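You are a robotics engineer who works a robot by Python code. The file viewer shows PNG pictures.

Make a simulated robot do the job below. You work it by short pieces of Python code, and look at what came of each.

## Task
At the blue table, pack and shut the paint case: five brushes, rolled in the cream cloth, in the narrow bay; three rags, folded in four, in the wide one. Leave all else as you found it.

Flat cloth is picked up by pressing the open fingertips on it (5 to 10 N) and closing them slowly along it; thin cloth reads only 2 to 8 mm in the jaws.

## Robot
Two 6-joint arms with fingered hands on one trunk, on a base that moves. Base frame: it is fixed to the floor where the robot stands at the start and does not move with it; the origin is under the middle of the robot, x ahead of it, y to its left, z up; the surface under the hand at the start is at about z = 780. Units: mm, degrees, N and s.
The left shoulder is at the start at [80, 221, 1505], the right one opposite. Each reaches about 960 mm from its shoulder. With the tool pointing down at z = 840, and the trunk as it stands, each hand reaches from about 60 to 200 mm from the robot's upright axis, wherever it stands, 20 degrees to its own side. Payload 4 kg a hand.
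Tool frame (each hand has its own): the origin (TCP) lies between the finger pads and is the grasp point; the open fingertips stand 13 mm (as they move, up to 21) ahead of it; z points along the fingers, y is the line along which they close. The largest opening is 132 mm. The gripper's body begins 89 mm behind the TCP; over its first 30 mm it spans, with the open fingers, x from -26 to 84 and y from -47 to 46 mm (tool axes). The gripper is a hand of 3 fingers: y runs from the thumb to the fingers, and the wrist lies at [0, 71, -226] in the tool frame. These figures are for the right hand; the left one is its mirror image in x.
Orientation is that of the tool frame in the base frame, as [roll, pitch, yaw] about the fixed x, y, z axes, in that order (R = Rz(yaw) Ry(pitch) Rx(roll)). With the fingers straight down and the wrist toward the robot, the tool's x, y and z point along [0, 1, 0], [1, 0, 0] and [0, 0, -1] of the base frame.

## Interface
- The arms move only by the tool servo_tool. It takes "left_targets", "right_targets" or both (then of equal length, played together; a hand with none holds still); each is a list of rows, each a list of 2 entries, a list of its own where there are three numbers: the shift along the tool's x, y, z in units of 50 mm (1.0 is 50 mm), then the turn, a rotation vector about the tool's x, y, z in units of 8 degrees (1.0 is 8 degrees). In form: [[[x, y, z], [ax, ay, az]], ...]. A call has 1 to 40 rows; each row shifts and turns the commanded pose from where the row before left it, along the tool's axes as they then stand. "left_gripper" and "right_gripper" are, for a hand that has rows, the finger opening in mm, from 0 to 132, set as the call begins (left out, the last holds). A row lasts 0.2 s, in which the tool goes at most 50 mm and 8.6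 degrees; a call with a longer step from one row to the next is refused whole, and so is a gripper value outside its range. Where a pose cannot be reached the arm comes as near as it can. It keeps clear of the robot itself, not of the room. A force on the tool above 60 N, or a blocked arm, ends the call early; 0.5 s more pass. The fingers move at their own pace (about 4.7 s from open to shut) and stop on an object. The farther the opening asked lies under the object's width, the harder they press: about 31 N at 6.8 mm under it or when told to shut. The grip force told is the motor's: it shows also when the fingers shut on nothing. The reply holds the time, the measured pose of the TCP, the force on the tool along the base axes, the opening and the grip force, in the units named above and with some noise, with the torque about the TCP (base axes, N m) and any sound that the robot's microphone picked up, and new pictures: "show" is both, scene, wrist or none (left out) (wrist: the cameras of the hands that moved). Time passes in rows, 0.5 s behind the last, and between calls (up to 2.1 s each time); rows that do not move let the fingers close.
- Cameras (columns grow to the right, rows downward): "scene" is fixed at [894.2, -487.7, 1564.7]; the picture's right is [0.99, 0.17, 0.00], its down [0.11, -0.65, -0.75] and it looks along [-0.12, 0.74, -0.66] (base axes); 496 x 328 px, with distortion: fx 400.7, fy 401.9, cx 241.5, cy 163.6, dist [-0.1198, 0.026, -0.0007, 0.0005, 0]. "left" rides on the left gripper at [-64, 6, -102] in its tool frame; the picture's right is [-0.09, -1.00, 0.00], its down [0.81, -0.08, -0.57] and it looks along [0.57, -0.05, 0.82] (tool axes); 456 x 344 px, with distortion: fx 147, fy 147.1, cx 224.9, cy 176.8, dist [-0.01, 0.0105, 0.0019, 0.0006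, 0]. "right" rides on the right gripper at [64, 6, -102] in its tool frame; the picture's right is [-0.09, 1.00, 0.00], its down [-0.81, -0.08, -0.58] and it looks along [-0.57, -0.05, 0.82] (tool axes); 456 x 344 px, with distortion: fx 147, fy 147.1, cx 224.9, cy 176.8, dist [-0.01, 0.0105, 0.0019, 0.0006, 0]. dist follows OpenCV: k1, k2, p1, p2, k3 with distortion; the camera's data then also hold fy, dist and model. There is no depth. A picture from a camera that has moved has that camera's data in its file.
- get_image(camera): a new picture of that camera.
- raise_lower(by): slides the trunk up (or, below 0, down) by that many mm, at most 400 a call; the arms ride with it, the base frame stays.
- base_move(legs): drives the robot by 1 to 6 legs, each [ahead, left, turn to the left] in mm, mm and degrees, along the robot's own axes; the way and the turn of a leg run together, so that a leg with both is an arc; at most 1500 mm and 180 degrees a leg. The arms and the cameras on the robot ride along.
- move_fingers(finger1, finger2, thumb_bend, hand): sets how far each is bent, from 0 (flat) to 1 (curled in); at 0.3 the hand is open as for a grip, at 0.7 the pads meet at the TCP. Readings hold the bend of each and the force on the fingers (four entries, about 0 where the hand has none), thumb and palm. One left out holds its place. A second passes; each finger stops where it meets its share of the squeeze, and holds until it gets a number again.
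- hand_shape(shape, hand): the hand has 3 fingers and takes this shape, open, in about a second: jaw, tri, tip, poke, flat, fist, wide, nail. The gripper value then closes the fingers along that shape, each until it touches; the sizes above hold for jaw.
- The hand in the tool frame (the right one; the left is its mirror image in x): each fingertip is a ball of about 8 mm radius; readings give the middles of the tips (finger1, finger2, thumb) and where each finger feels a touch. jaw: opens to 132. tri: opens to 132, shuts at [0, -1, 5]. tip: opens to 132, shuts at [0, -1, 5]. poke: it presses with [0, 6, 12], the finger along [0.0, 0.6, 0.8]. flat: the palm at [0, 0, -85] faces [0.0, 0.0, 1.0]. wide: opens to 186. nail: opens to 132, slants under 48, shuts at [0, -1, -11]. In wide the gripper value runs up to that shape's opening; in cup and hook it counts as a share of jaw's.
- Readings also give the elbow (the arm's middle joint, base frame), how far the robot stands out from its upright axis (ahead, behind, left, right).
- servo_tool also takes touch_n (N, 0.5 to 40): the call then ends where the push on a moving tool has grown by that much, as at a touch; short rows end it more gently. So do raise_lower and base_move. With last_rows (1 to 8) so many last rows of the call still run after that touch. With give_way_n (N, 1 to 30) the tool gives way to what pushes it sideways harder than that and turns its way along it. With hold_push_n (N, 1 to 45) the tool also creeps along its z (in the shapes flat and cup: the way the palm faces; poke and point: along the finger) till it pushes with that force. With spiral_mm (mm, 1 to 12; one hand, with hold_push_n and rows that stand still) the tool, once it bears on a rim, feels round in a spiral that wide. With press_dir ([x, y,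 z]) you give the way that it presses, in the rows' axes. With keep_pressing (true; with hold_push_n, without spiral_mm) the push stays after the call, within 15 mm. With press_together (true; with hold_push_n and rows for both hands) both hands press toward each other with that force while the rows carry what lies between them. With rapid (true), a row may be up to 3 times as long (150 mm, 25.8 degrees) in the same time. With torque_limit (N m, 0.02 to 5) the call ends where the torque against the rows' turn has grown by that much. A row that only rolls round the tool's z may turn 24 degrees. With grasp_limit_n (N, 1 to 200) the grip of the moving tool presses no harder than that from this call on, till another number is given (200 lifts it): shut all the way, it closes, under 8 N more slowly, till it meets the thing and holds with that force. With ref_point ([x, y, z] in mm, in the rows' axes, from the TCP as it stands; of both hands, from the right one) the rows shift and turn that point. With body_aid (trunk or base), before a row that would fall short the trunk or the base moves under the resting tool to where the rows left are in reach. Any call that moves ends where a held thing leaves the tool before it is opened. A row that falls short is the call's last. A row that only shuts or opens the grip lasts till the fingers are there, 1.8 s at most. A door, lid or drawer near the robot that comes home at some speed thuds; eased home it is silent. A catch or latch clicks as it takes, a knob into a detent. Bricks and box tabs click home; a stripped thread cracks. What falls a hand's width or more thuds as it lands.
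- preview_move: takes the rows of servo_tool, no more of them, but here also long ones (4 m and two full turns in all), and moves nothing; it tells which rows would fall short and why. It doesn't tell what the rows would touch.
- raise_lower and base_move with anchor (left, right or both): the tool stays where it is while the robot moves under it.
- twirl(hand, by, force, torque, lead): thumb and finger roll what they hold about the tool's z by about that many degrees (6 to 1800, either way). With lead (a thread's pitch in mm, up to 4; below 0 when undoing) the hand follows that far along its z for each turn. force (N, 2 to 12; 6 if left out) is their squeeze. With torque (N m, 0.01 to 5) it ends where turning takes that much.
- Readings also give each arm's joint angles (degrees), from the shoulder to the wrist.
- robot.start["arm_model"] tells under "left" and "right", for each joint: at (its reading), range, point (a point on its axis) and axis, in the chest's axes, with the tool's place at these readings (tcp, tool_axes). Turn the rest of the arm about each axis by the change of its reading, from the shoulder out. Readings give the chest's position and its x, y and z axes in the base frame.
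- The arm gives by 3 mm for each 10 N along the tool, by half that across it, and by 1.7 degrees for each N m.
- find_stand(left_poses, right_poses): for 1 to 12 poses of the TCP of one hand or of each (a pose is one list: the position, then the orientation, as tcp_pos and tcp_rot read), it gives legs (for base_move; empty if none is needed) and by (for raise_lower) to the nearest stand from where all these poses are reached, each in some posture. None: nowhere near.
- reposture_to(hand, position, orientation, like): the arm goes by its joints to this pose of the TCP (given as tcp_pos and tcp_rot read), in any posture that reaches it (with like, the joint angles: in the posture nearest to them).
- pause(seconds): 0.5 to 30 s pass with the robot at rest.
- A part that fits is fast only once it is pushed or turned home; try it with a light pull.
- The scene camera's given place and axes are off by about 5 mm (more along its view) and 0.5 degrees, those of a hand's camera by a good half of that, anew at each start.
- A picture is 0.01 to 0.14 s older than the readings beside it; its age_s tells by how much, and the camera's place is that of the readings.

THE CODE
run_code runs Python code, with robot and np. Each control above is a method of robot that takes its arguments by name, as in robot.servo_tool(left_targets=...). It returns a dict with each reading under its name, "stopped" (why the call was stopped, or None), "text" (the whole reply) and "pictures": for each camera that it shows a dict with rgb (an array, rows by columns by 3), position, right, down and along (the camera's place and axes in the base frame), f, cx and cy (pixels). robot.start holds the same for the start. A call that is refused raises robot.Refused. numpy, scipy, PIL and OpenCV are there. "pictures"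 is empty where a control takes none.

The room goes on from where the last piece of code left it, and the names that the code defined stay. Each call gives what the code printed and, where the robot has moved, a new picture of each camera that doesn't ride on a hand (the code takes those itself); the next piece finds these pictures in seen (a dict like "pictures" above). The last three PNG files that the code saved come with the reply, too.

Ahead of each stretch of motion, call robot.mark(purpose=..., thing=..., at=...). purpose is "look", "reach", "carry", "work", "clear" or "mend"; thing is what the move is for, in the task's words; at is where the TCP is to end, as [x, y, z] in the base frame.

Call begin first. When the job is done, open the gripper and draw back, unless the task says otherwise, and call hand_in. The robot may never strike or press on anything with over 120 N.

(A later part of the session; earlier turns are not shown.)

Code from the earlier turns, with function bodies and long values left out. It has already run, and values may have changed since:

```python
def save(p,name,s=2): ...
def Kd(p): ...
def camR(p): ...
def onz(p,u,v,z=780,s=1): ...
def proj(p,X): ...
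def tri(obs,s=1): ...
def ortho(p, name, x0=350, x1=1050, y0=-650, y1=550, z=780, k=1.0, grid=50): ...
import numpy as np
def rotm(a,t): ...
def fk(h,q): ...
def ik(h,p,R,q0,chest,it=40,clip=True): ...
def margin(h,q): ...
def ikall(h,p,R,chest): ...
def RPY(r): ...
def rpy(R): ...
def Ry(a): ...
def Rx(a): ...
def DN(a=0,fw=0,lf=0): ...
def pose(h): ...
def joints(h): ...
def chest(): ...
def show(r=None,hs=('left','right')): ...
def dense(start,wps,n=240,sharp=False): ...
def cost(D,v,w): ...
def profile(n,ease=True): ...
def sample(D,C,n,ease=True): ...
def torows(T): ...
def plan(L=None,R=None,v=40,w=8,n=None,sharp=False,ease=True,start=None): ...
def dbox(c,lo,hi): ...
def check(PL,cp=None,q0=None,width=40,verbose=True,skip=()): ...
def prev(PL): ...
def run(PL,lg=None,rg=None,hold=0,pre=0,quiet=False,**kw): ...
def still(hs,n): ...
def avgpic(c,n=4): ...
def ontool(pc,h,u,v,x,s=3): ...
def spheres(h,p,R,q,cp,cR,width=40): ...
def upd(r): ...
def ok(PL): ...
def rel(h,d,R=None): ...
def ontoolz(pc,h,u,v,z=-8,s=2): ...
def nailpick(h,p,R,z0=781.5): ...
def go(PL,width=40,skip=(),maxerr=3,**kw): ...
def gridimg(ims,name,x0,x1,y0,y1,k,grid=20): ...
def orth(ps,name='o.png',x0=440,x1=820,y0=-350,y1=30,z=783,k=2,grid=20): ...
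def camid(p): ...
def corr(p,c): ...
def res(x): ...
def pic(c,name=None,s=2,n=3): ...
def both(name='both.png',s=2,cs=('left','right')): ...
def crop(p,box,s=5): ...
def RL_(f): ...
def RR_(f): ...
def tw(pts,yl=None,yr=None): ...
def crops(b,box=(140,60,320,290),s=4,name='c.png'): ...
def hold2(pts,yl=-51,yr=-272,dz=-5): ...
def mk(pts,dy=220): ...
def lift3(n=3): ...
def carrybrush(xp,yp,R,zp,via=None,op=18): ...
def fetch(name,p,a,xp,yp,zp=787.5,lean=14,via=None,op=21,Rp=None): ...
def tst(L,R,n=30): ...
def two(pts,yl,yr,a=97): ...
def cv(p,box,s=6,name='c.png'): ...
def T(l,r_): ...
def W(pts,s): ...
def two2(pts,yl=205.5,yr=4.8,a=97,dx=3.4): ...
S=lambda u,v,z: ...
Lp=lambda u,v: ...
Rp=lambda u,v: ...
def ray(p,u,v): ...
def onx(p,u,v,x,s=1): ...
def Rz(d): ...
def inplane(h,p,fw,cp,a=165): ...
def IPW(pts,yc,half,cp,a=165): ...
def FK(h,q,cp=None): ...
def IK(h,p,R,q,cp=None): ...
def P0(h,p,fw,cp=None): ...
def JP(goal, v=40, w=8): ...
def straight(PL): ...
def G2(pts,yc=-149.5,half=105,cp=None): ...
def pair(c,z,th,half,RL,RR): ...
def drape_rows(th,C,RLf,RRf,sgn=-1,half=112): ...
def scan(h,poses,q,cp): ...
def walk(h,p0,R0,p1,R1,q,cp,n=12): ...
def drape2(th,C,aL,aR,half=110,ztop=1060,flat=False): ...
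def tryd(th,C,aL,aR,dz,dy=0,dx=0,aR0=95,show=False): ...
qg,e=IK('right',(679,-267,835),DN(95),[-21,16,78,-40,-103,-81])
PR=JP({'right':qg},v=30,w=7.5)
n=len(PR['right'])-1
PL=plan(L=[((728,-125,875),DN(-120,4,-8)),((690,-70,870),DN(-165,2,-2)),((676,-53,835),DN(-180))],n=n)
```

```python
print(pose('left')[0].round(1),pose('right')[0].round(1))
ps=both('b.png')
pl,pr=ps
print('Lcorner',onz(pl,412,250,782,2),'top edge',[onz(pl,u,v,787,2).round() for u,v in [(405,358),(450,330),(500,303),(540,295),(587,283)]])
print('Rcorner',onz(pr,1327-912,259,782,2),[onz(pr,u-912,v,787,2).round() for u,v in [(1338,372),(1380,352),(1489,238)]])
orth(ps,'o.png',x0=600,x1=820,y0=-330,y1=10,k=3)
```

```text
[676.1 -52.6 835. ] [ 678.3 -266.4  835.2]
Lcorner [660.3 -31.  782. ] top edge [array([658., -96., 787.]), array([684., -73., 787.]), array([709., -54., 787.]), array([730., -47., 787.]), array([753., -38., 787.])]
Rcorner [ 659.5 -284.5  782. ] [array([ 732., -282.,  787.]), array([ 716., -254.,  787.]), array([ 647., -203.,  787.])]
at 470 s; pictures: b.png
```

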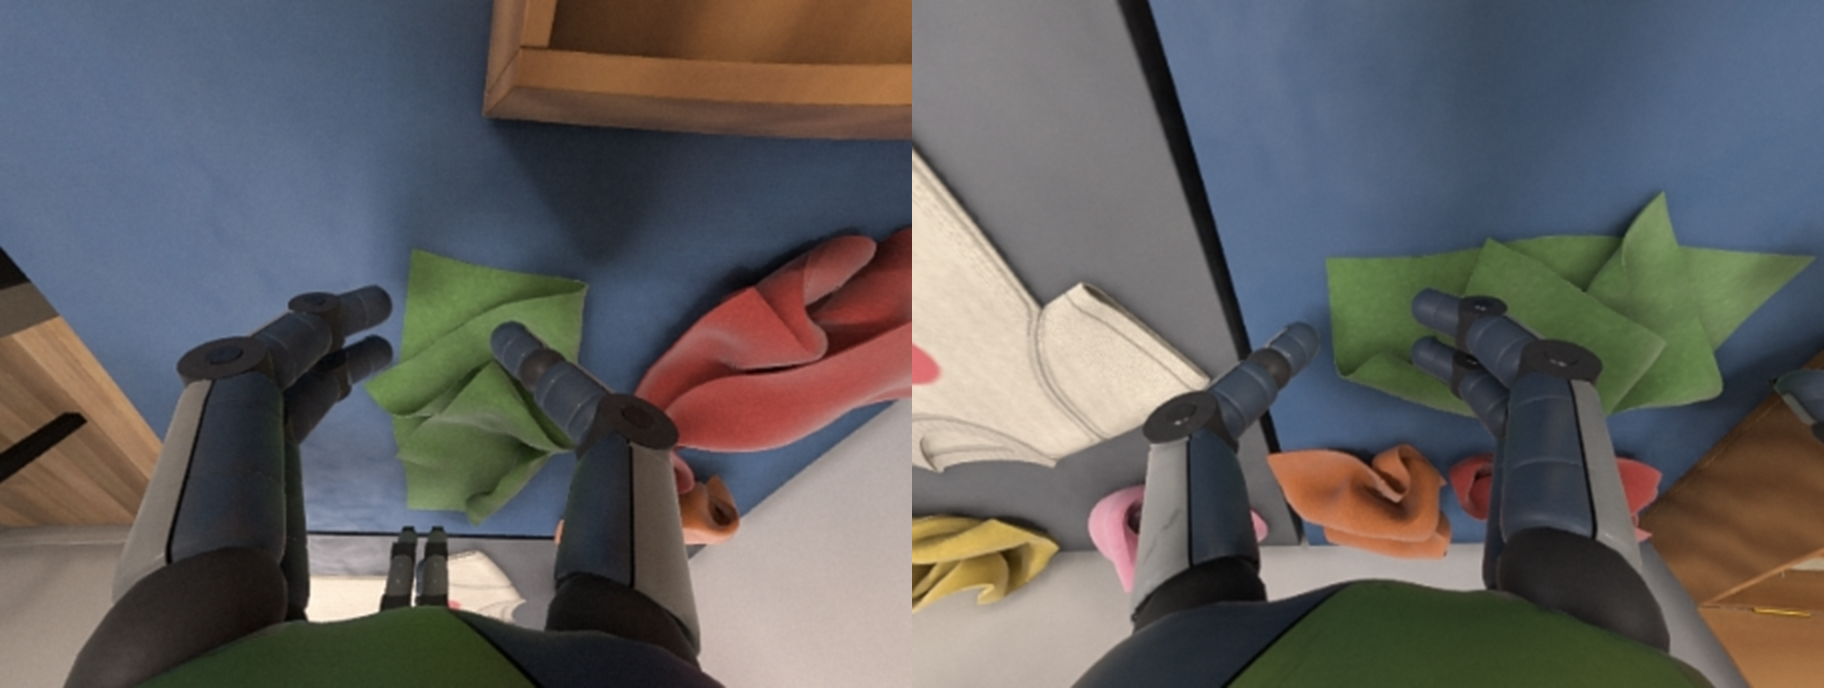

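```python
robot.mark(purpose='reach',thing='green rag corners',at=[671,-46,795])
PL=plan(L=[((671,-46,812),DN(-180)),((671,-46,793),DN(-180))],R=[((677,-271,812),DN(95)),((677,-271,793),DN(95))],v=12)
r=go(PL,width=36,lg=36,rg=36,touch_n=3)
robot.mark(purpose='work',thing='green rag corners',at=[671,-46,794])
Z=[[[0,0,0],[0,0,0]]]
r=robot.servo_tool(left_targets=Z*3,right_targets=Z*3,hold_push_n=7); upd(r)
r=robot.servo_tool(left_targets=Z*8,right_targets=Z*8,hold_push_n=7,left_gripper=0,right_gripper=0,grasp_limit_n=25); upd(r)
print(r['text'][:1500])
ps=both('b.png')
```

```text
left rows 5 ikerr 0.2 margin 13 maxstep 2 qend [ -18.    3.   89.  -14.  -54. -158.] {}
right rows 5 ikerr 0.2 margin 12 maxstep 2 qend [-20.  16.  72. -39. -98. -77.] {}
  arms gap (7, 0, 'wrist', 'wrist')
t 472.3 stopped stopped in row 5 (right hand): the force on the tool changed by as much as was asked; the commanded pose now lies on the row's line, as far along as the tool got base [145.8, -145.3, -0.2] chest [145.8, -142.9, 1417.1] 
  left [671.2, -45.9, 795.2] [-180.0, 0.0, -90.1] F [0.3, 0.2, 0.3] w 35.7 g 0.0 q [ -17.9    2.    90.7  -14.2  -54.8 -157.6] ff [0.0, 0.1, 0.0, 0.1, 0.1, 0.0]
  right [677.4, -270.9, 795.8] [-179.8, -0.1, -175.2] F [-0.6, 0.4, -1.0] w 35.4 g 0.0 q [-20.4  15.4  73.7 -39.1 -99.2 -77.6] ff [0.0, 0.0, 0.0, 0.1, 0.0, 0.0]
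time_s: 477.3
left_tcp_pos: [671.3, -47.2, 794.6]
left_tcp_rot: [-179.8, -0.3, -90.2]
left_wrist_force: [-1.0, -1.1, 7.6]
left_mean force: [-0.41, -2.01, 6.47]
left_moment: [-0.2, 0.07, -0.04]
left_width: 0.0
left_gripper_force: 25.4
left_shape: jaw
left_bend: [0.74, 0.71, 0.7]
left_finger forces: [0.0, 7.6, 0.0, 0.0, 0.0, 0.0]
left_fingertips: [[-12.2, -2.4, 3.9], [11.9, 4.0, 5.4], [-0.3, -4.7, 3.8]]
left_touch: [-, [9.5, 1.8, 12.4], -]
left_joint angles: [-17.9, 2.1, 0.0, 90.3, -14.0, -54.4, -157.6]
left_elbow: [273.0, 61.0, 1044.0]
right_tcp_pos: [678.6, -269.5, 794.4]
right_tcp_rot: [180.0, 0.0, -175.2]
right_wrist_force: [-0.1, 2.6, 6.2]
right_mean force: [-0.09, 2.95, 6.4]
right_moment: [0.09, 0.03, 0.03]
right_width: 0.0
right_gripper_force: 24.6
right_shape: jaw
right_bend: [0.69, 0.69, 0.7]
right_finger forces: [0.0, 0.0, 0.0, 0.0, 0.0, 0.0]
right_fingertips: [[11.3, 9.7, 4.1], [-11.8, 10.8, 4.1], [-0.4, -0.7, 3.4]]
right_joint angles: [-20.4, 15.7, 0.0, 72.9, -38.8, -98.6, -77.3]
right_elbow: [351.1, -317.0, 1067.0]
left joints allow a turn about the tool's z of: [10.0, -120.0]
right joints allow a turn about the tool's z of: [30.0, -90.0]
trunk travel left (down, up): [-670.0, 170.0]
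robot x, y, heading: [145.8, -145.3, -0.2]
stands out: [580.0, 290.0, 310.0, 310.0]
chest position: [143.9, -142.8, 1417.2]
chest axes: [[1.0, -0.0045, -0.001], [0.0045, 1.0, -0.0002], [0.001, 0.0002, 1.0]]
at 477 s; pictures: scene, b.png
```

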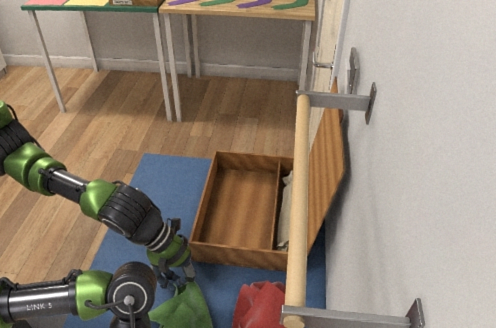

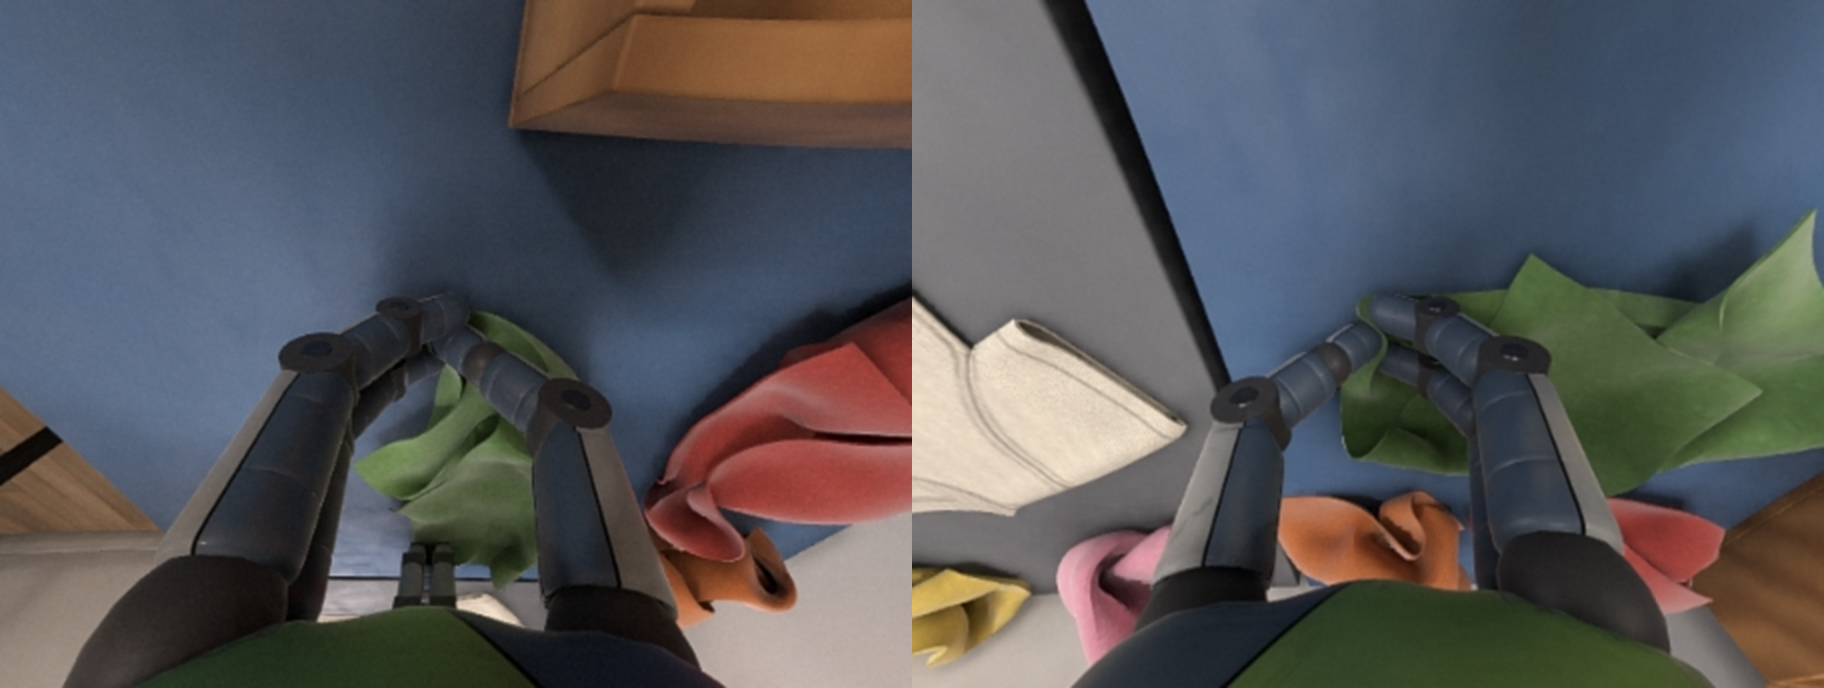

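```python
print(pose('left')[0].round(1),pose('right')[0].round(1),chest()[0])
robot.mark(purpose='carry',thing='green rag',at=[671,-46,855])
if pose('left')[0][2]<800:
    r=robot.raise_lower(by=60); upd(r); print(r['stopped'])
print(pose('left')[0].round(1),pose('right')[0].round(1),chest()[0])
ps=both('b.png')
```

```text
[671.3 -47.2 794.6] [ 678.6 -269.5  794.4] [ 143.9 -142.8 1417.2]
None
[671.3 -47.3 850.8] [ 678.  -269.9  850.3] [ 145.9 -143.  1477. ]
at 479 s; pictures: scene, b.png
```

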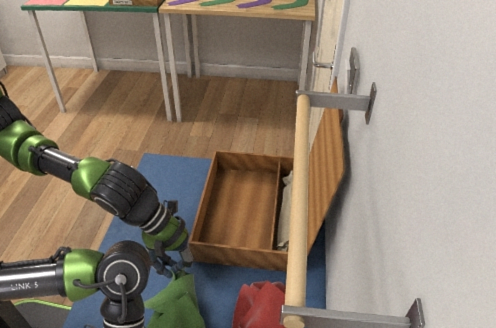

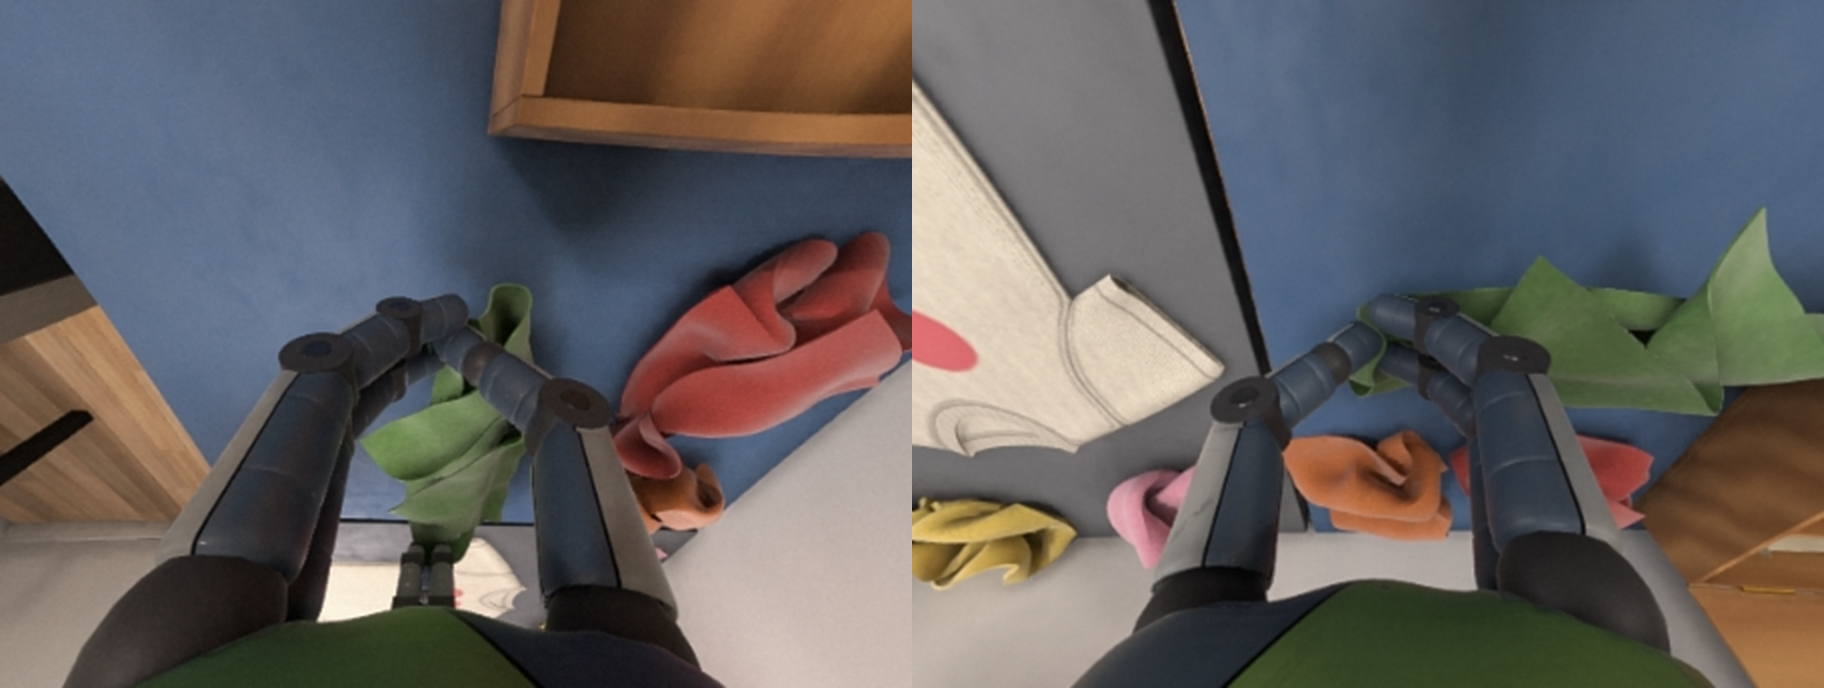

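```python
TH=72; CC=(640,-160)
WL,WR=drape2(TH,CC,-113,166,half=110,ztop=1062)
robot.mark(purpose='carry',thing='green rag',at=WL[0][0].round().tolist())
PL=plan(L=[((655,-52,930),DN(-172,10,-6)),WL[0]],R=[((668,-271,930),DN(102,7,0)),WR[0]],v=30)
print([round(np.linalg.norm(a[0]-b[0])) for a,b in zip(PL['left'],PL['right'])])
# keep the hands' spacing constant
def spacing(PL,d0,d1):
    n=len(PL['left'])-1; L=[];R=[]
    for i,((p,Rl),(q,Rr)) in enumerate(zip(PL['left'],PL['right'])):
        m=(p+q)/2; u=(p-q)/np.linalg.norm(p-q); d=d0+(d1-d0)*i/n
        L.append((m+u*d/2,Rl)); R.append((m-u*d/2,Rr))
    return {'left':L,'right':R}
PL=spacing(PL,np.linalg.norm(pose('left')[0]-pose('right')[0]),220)
r=go(PL,width=0)
ps=both('b.png')
```

```text
[223, 223, 223, 221, 219, 214, 208, 200, 193, 187, 184, 187, 199, 212, 220]
left rows 14 ikerr 0.3 margin 6 maxstep 11 qend [ -57.   -9.  132.  -43. -109.  -55.] {}
right rows 14 ikerr 0.3 margin 14 maxstep 7 qend [ -18.    9.  114.  -24.  -74. -151.] {}
  arms gap (17, 0, 'wrist', 'wrist')
t 482.2 stopped None base [145.8, -145.3, -0.2] chest [144.7, -143.2, 1476.9] 
  left [514.2, -189.8, 1061.5] [161.9, -36.1, -9.5] F [1.3, 0.0, 0.3] w 0.0 g 25.3 q [ -57.6   -9.4  131.9  -44.2 -109.3  -54.7] ff [0.1, 0.0, 0.0, 0.0, 0.1, 0.0]
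  right [723.1, -259.4, 1062.5] [-166.4, 3.4, -103.8] F [-0.5, 0.3, -1.0] w 0.0 g 24.8 q [ -18.2    8.1  114.9  -24.2  -74.4 -150.6] ff [0.0, 0.1, 0.1, 0.1, 0.1, 0.1]
at 482 s; pictures: scene, b.png
```

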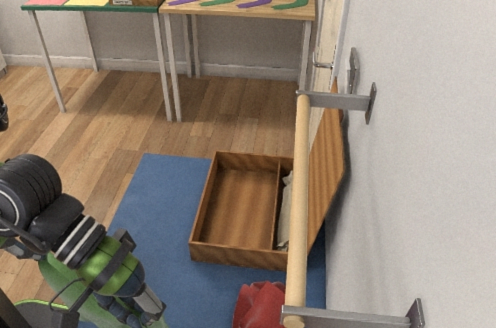

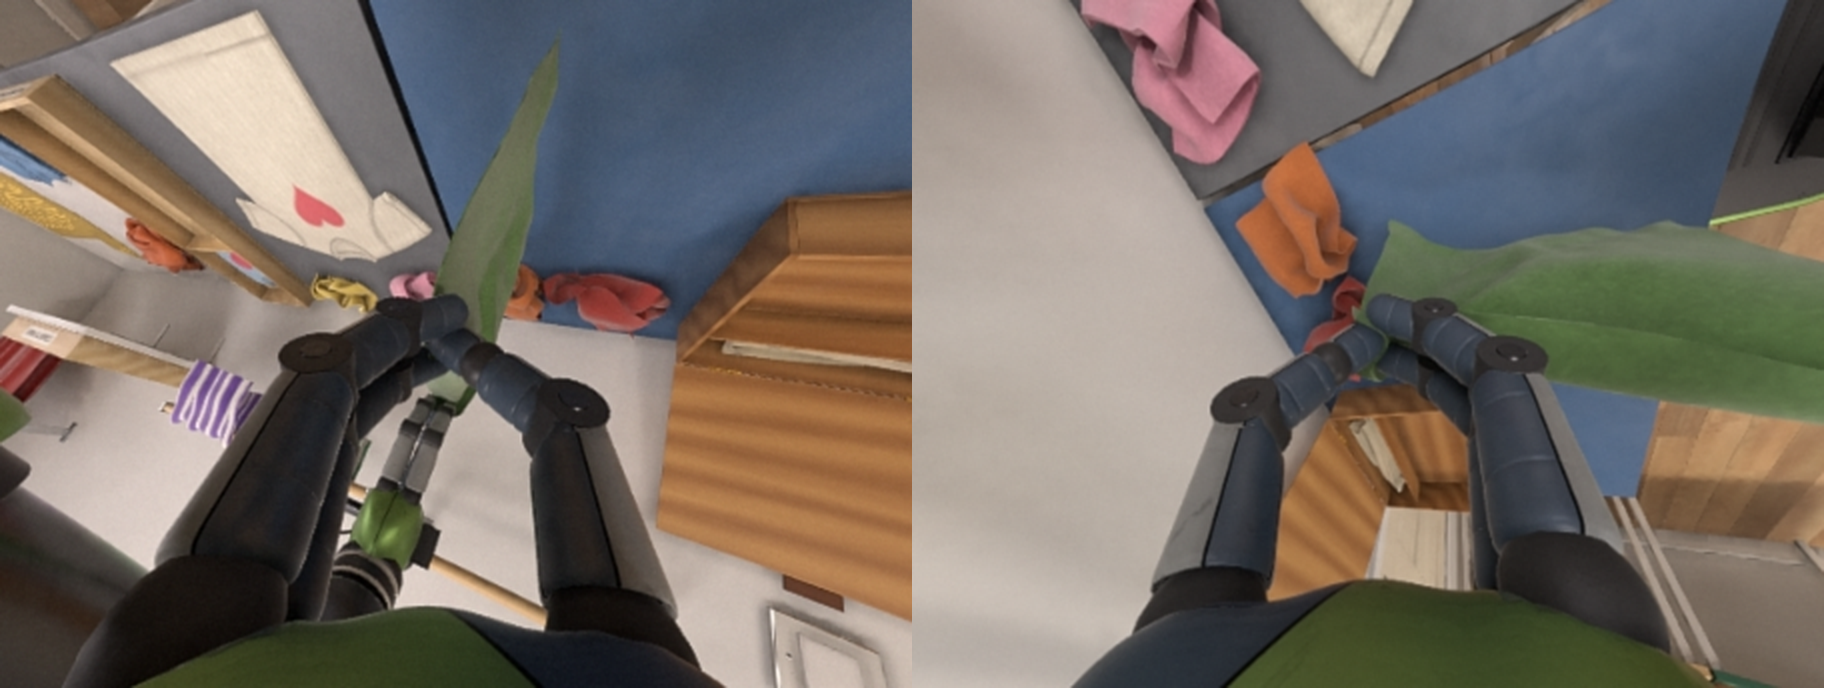

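```python
pl,pr=ps
print(tri([(pl,560,37),(pr,1668-912,222)],2))
robot.mark(purpose='work',thing='green rag (first fold)',at=WL[7][0].round().tolist())
PL=plan(L=WL[1:8],R=WR[1:8],v=22)
r=go(PL,width=0)
ps=both('b.png')
```

```text
(array([ 519.6, -183.9,  835.4]), [0.5, 0.5])
left rows 16 ikerr 0.1 margin 7 maxstep 4 qend [-40. -10. 104. -34. -90. -67.] {}
right rows 16 ikerr 0.3 margin 22 maxstep 6 qend [ -24.   16.   73.  -32.  -54. -130.] {}
  arms gap (7, 16, 'wrist', 'forearm')
t 486.1 stopped None base [145.8, -145.3, -0.2] chest [145.1, -142.8, 1476.9] 
  left [538.3, -119.0, 864.6] [170.1, -17.2, -19.7] F [0.4, 0.6, 0.9] w 0.0 g 25.3 q [-40.1 -10.7 105.  -34.  -89.9 -66. ] ff [0.0, 0.0, 0.0, 0.1, 0.0, 0.0]
  right [747.5, -186.2, 865.2] [-174.2, 1.4, -104.2] F [0.6, 1.4, -0.7] w 0.0 g 25.3 q [ -24.6   14.9   74.6  -32.   -54.6 -130.4] ff [0.0, 0.0, 0.0, 0.1, 0.0, 0.1]
at 486 s; pictures: scene, b.png
```

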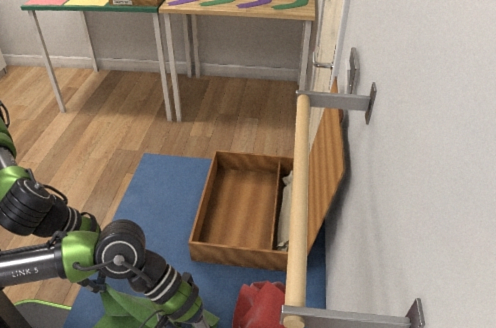

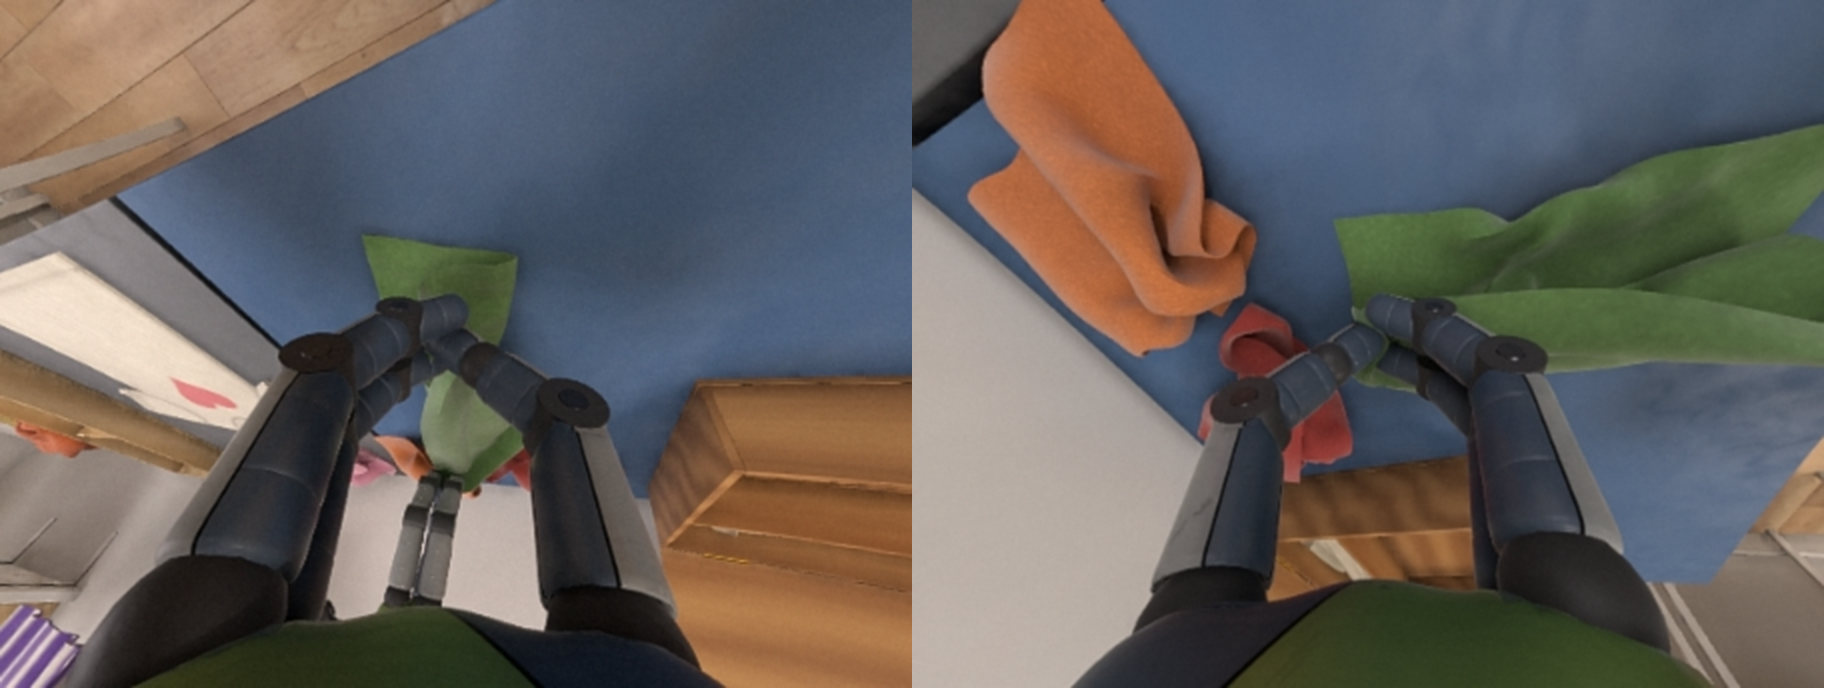

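```python
pl,pr=ps
A=onz(pl,362,236,782,2); B=onz(pr,1335-912,220,782,2); print(A,B,np.linalg.norm(A-B), onz(pl,517,257,786,2))
orth(ps,'o.png',x0=460,x1=820,y0=-330,y1=-20,k=2)
cv(pl,(160,90,290,220),7,'c.png')
```

```text
[ 525.2 -185.2  782. ] [ 761.4 -220.5  782. ] 238.82838494743075 [554.5 -93.9 786. ]
at 486 s; pictures: o.png, c.png
```

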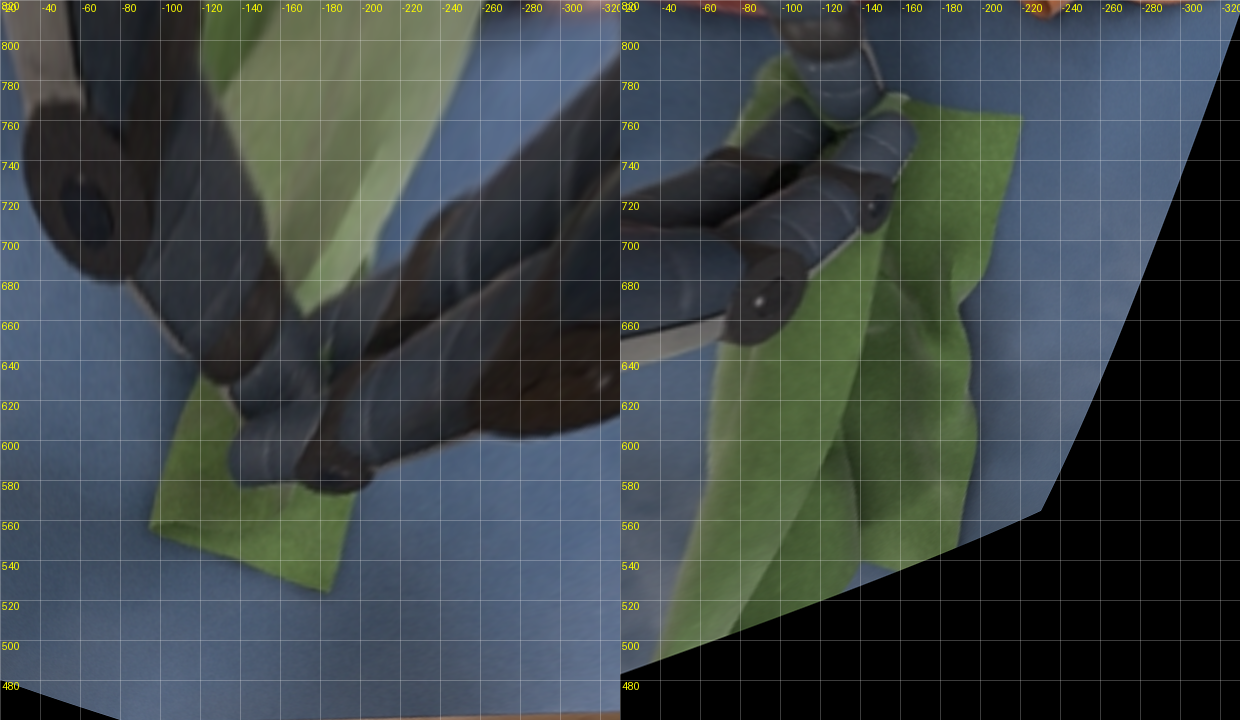

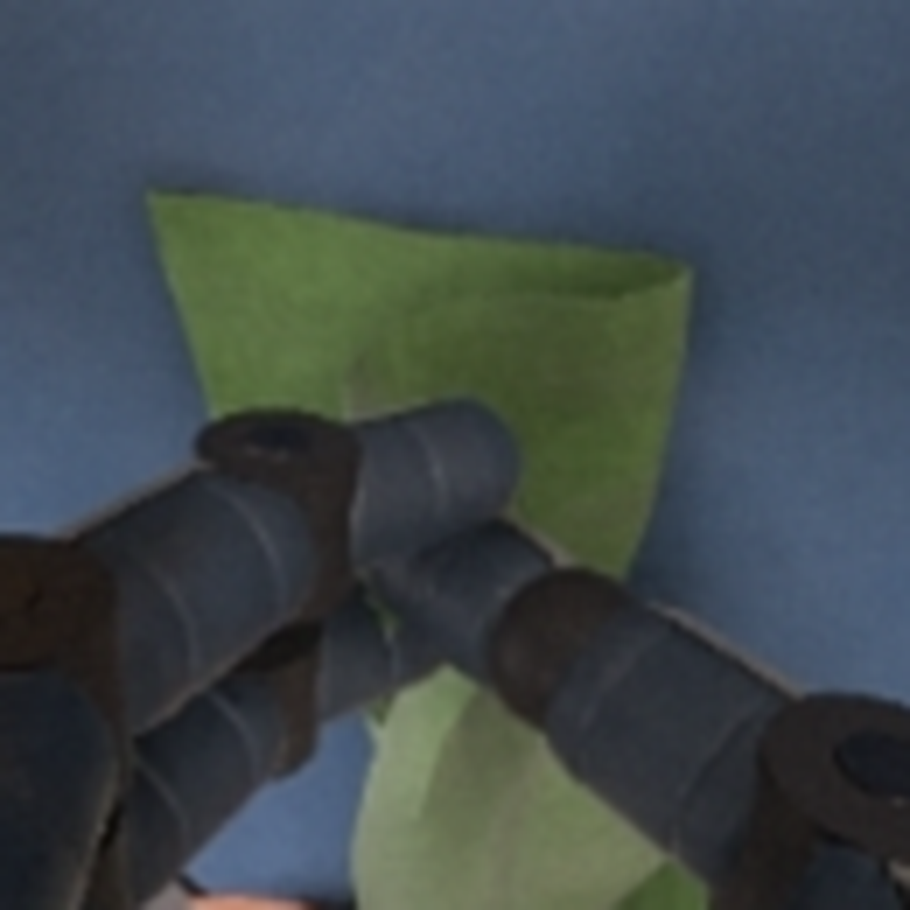

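```python
robot.mark(purpose='work',thing='green rag (first fold)',at=[532,-175,805])
PL=plan(L=[((533,-155,833),DN(-111,9,-13)),((532,-175,805),DN(-110,6,-10))],R=[((755,-200,835),DN(168,4,0)),((760,-201,805),DN(169,3,0))],v=18)
r=go(PL,width=0)
ps=both('b.png')
pl,pr=ps
orth(ps,'o.png',x0=460,x1=820,y0=-300,y1=-20,k=2)
```

```text
left rows 6 ikerr 0.2 margin 22 maxstep 5 qend [-46.   1.  84. -32. -93. -59.] {}
right rows 6 ikerr 0.3 margin 39 maxstep 4 qend [ -21.   21.   56.  -31.  -43. -131.] {}
  arms gap (-34, 6, 'wrist', 'forearm')
PREVIEW: left hand would fall short: row 5, 6 (row 5: the arm would meet the other arm; short by 17.0 mm and 2.0 degrees; the last pose is in reach with the trunk moved by 50.0 mm; with body_aid the robot looks for a place from which the rows are in reach)
left fingertips at the last pose, as now bent (base frame): [[521.0, -170.0, 799.0], [543.0, -182.0, 802.0], [532.0, -174.0, 803.0]]
right fingertips at the last pose, as now bent (base frame): [[750.0, -211.0, 800.0], [752.0, -187.0, 800.0], [761.0, -201.0, 803.0]]
Traceback (most recent call last):
  File "code172", line 4, in <module>
    r=go(PL,width=0)
  File "code28", line 10, in go
    if bad or not ok(PL): raise SystemExit('not run')
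                          ^^^^^^^^^^^^^^^^^^^^^^^^^^^
SystemExit: not run
at 486 s; pictures: scene
```

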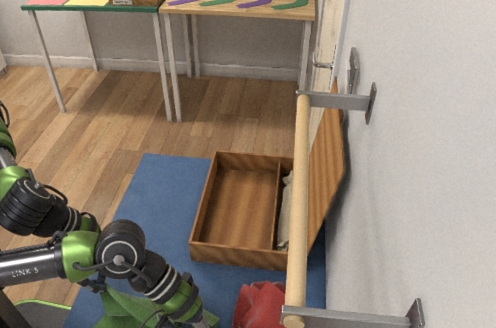

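```python
PL=plan(L=[((533,-155,833),DN(-112,10,-19)),((532,-176,806),DN(-112,8,-20))],R=[((755,-200,835),DN(168,4,4)),((760,-200,805),DN(168,3,7))],v=18)
r=go(PL,width=0)
ps=both('b.png')
pl,pr=ps
orth(ps,'o.png',x0=460,x1=820,y0=-300,y1=-20,k=2)
```

```text
left rows 6 ikerr 0.1 margin 26 maxstep 4 qend [-43.  -4.  89. -28. -84. -59.] {}
right rows 6 ikerr 0.1 margin 37 maxstep 4 qend [ -19.   19.   59.  -23.  -40. -134.] {}
  arms gap (7, 0, 'wrist', 'forearm')
t 488.1 stopped None base [145.7, -145.3, -0.2] chest [145.2, -143.1, 1476.9] 
  left [532.8, -176.4, 805.8] [164.0, -14.5, -18.6] F [3.4, 0.8, 1.1] w 0.0 g 24.8 q [-43.7  -4.5  90.  -28.  -84.1 -58.9] ff [0.0, 0.0, 0.1, 0.0, 0.1, 0.1]
  right [759.3, -199.7, 804.5] [-178.9, 7.6, -102.1] F [-3.5, 0.2, -0.4] w 0.0 g 25.2 q [ -18.6   18.2   60.4  -22.1  -41.1 -134.9] ff [0.0, 0.0, 0.0, 0.0, 0.0, 0.0]
at 488 s; pictures: scene, b.png, o.png
```

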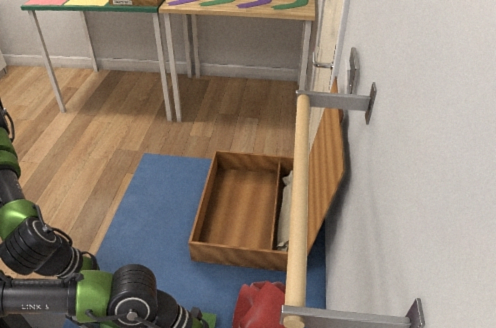

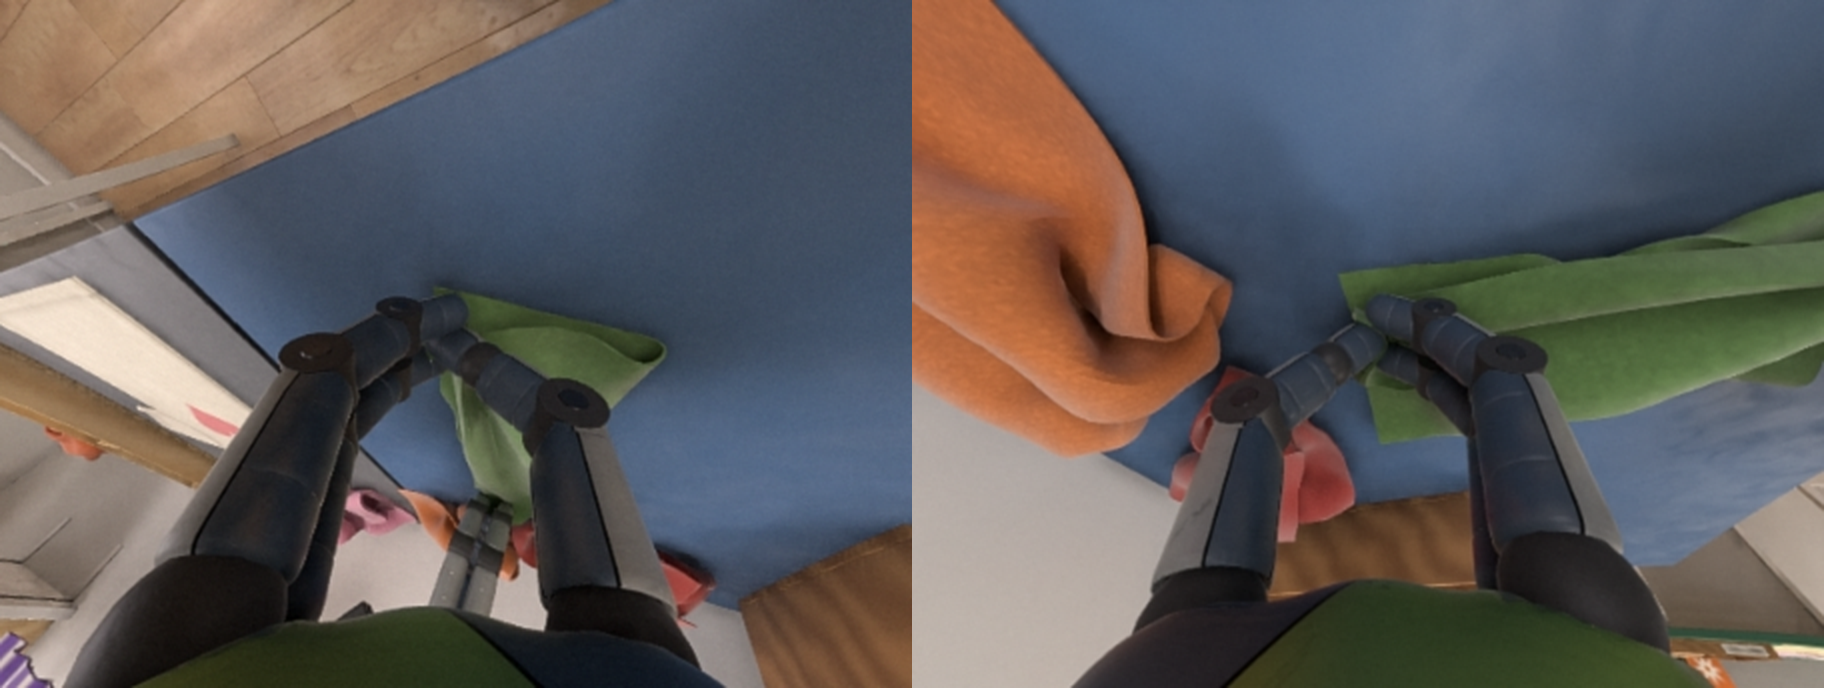

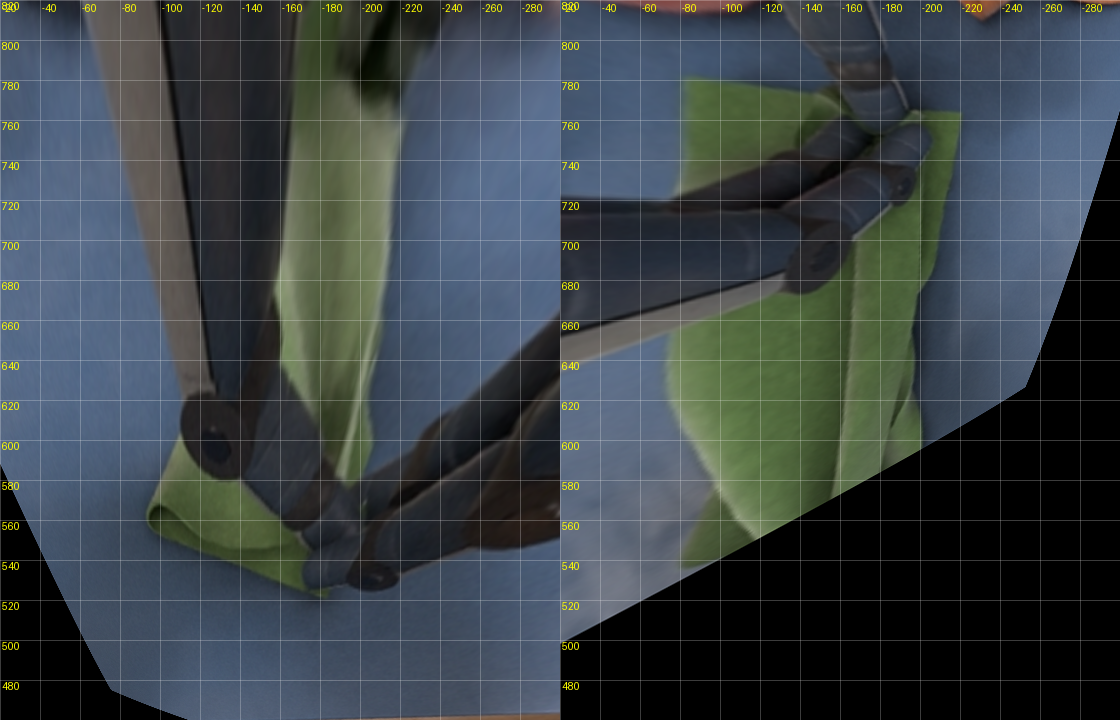

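```python
cv(pl,(195,125,345,275),6,'c.png')
cv(pr,(195,80,456,235),4,'c2.png')
```

```text
at 488 s; pictures: c.png, c2.png
```

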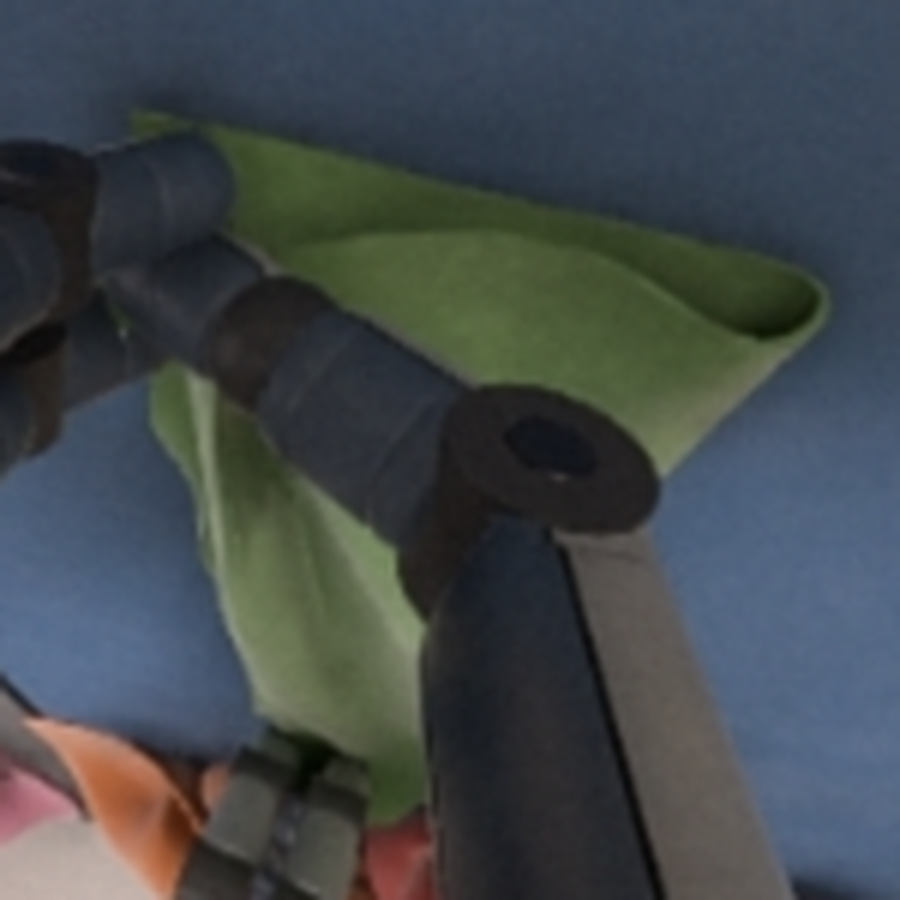

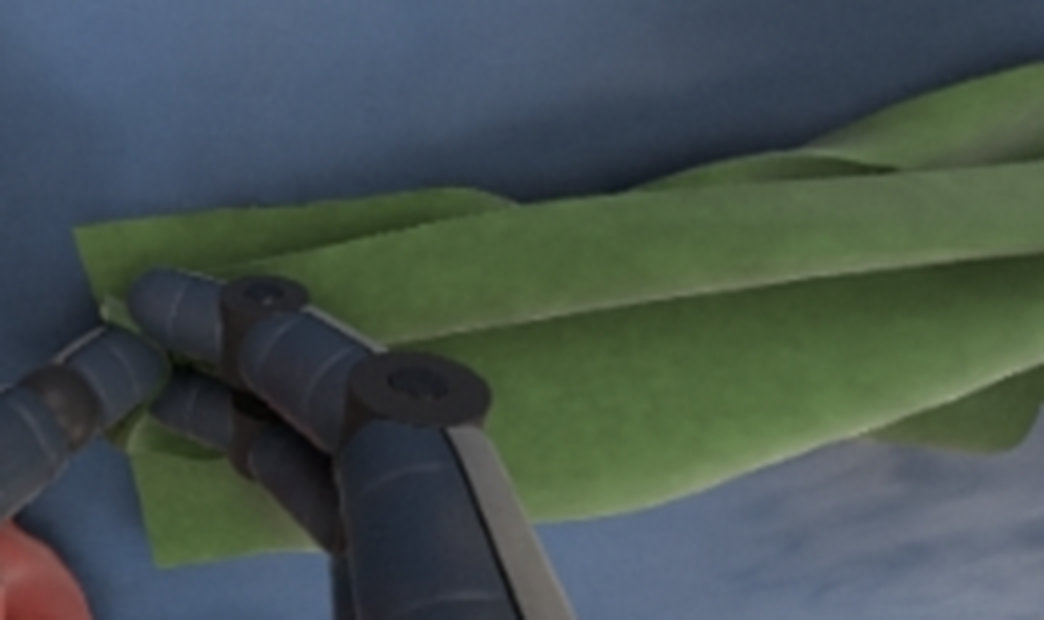

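```python
robot.mark(purpose='reach',thing='green rag (near end)',at=[560,-90,870])
PL=plan(L=[((530,-176,840),DN(-114,8,-20)),((540,-125,872),DN(-150,6,-14)),((556,-85,870),DN(-183,0,-8))],
        R=[((760,-203,842),DN(168,3,7)),((680,-215,875),DN(165,2,7)),((570,-205,872),DN(160,0,8))],v=30)
r=go(PL,width=30,lg=30,rg=30,pre=3)
ps=both('b.png'); pl,pr=ps
orth(ps,'o.png',x0=480,x1=820,y0=-270,y1=-20,k=3)
```

```text
left rows 12 ikerr 0.2 margin 21 maxstep 12 qend [ -25.  -14.  108.  -11.  -55. -151.] {}
right rows 12 ikerr 0.2 margin 33 maxstep 7 qend [ -28.   -9.  105.  -25.  -67. -125.] {}
  arms gap (5, 2, 'wrist', 'forearm')
t 492.5 stopped None base [145.8, -145.3, -0.2] chest [144.0, -143.0, 1476.9] 
  left [555.4, -84.8, 870.7] [-179.4, -8.0, -93.1] F [-0.2, -0.1, -0.2] w 31.6 g 0.0 q [ -25.8  -14.1  108.8  -11.1  -54.7 -150.9] ff [0.1, 0.0, 0.0, 0.0, 0.0, 0.0]
  right [570.0, -206.8, 871.2] [177.7, 7.3, -109.9] F [0.1, 0.5, -0.6] w 32.2 g 0.1 q [ -28.7   -9.8  105.6  -25.2  -66.4 -125.1] ff [0.1, 0.0, 0.0, 0.0, 0.0, 0.0]
at 493 s; pictures: scene, b.png, o.png
```

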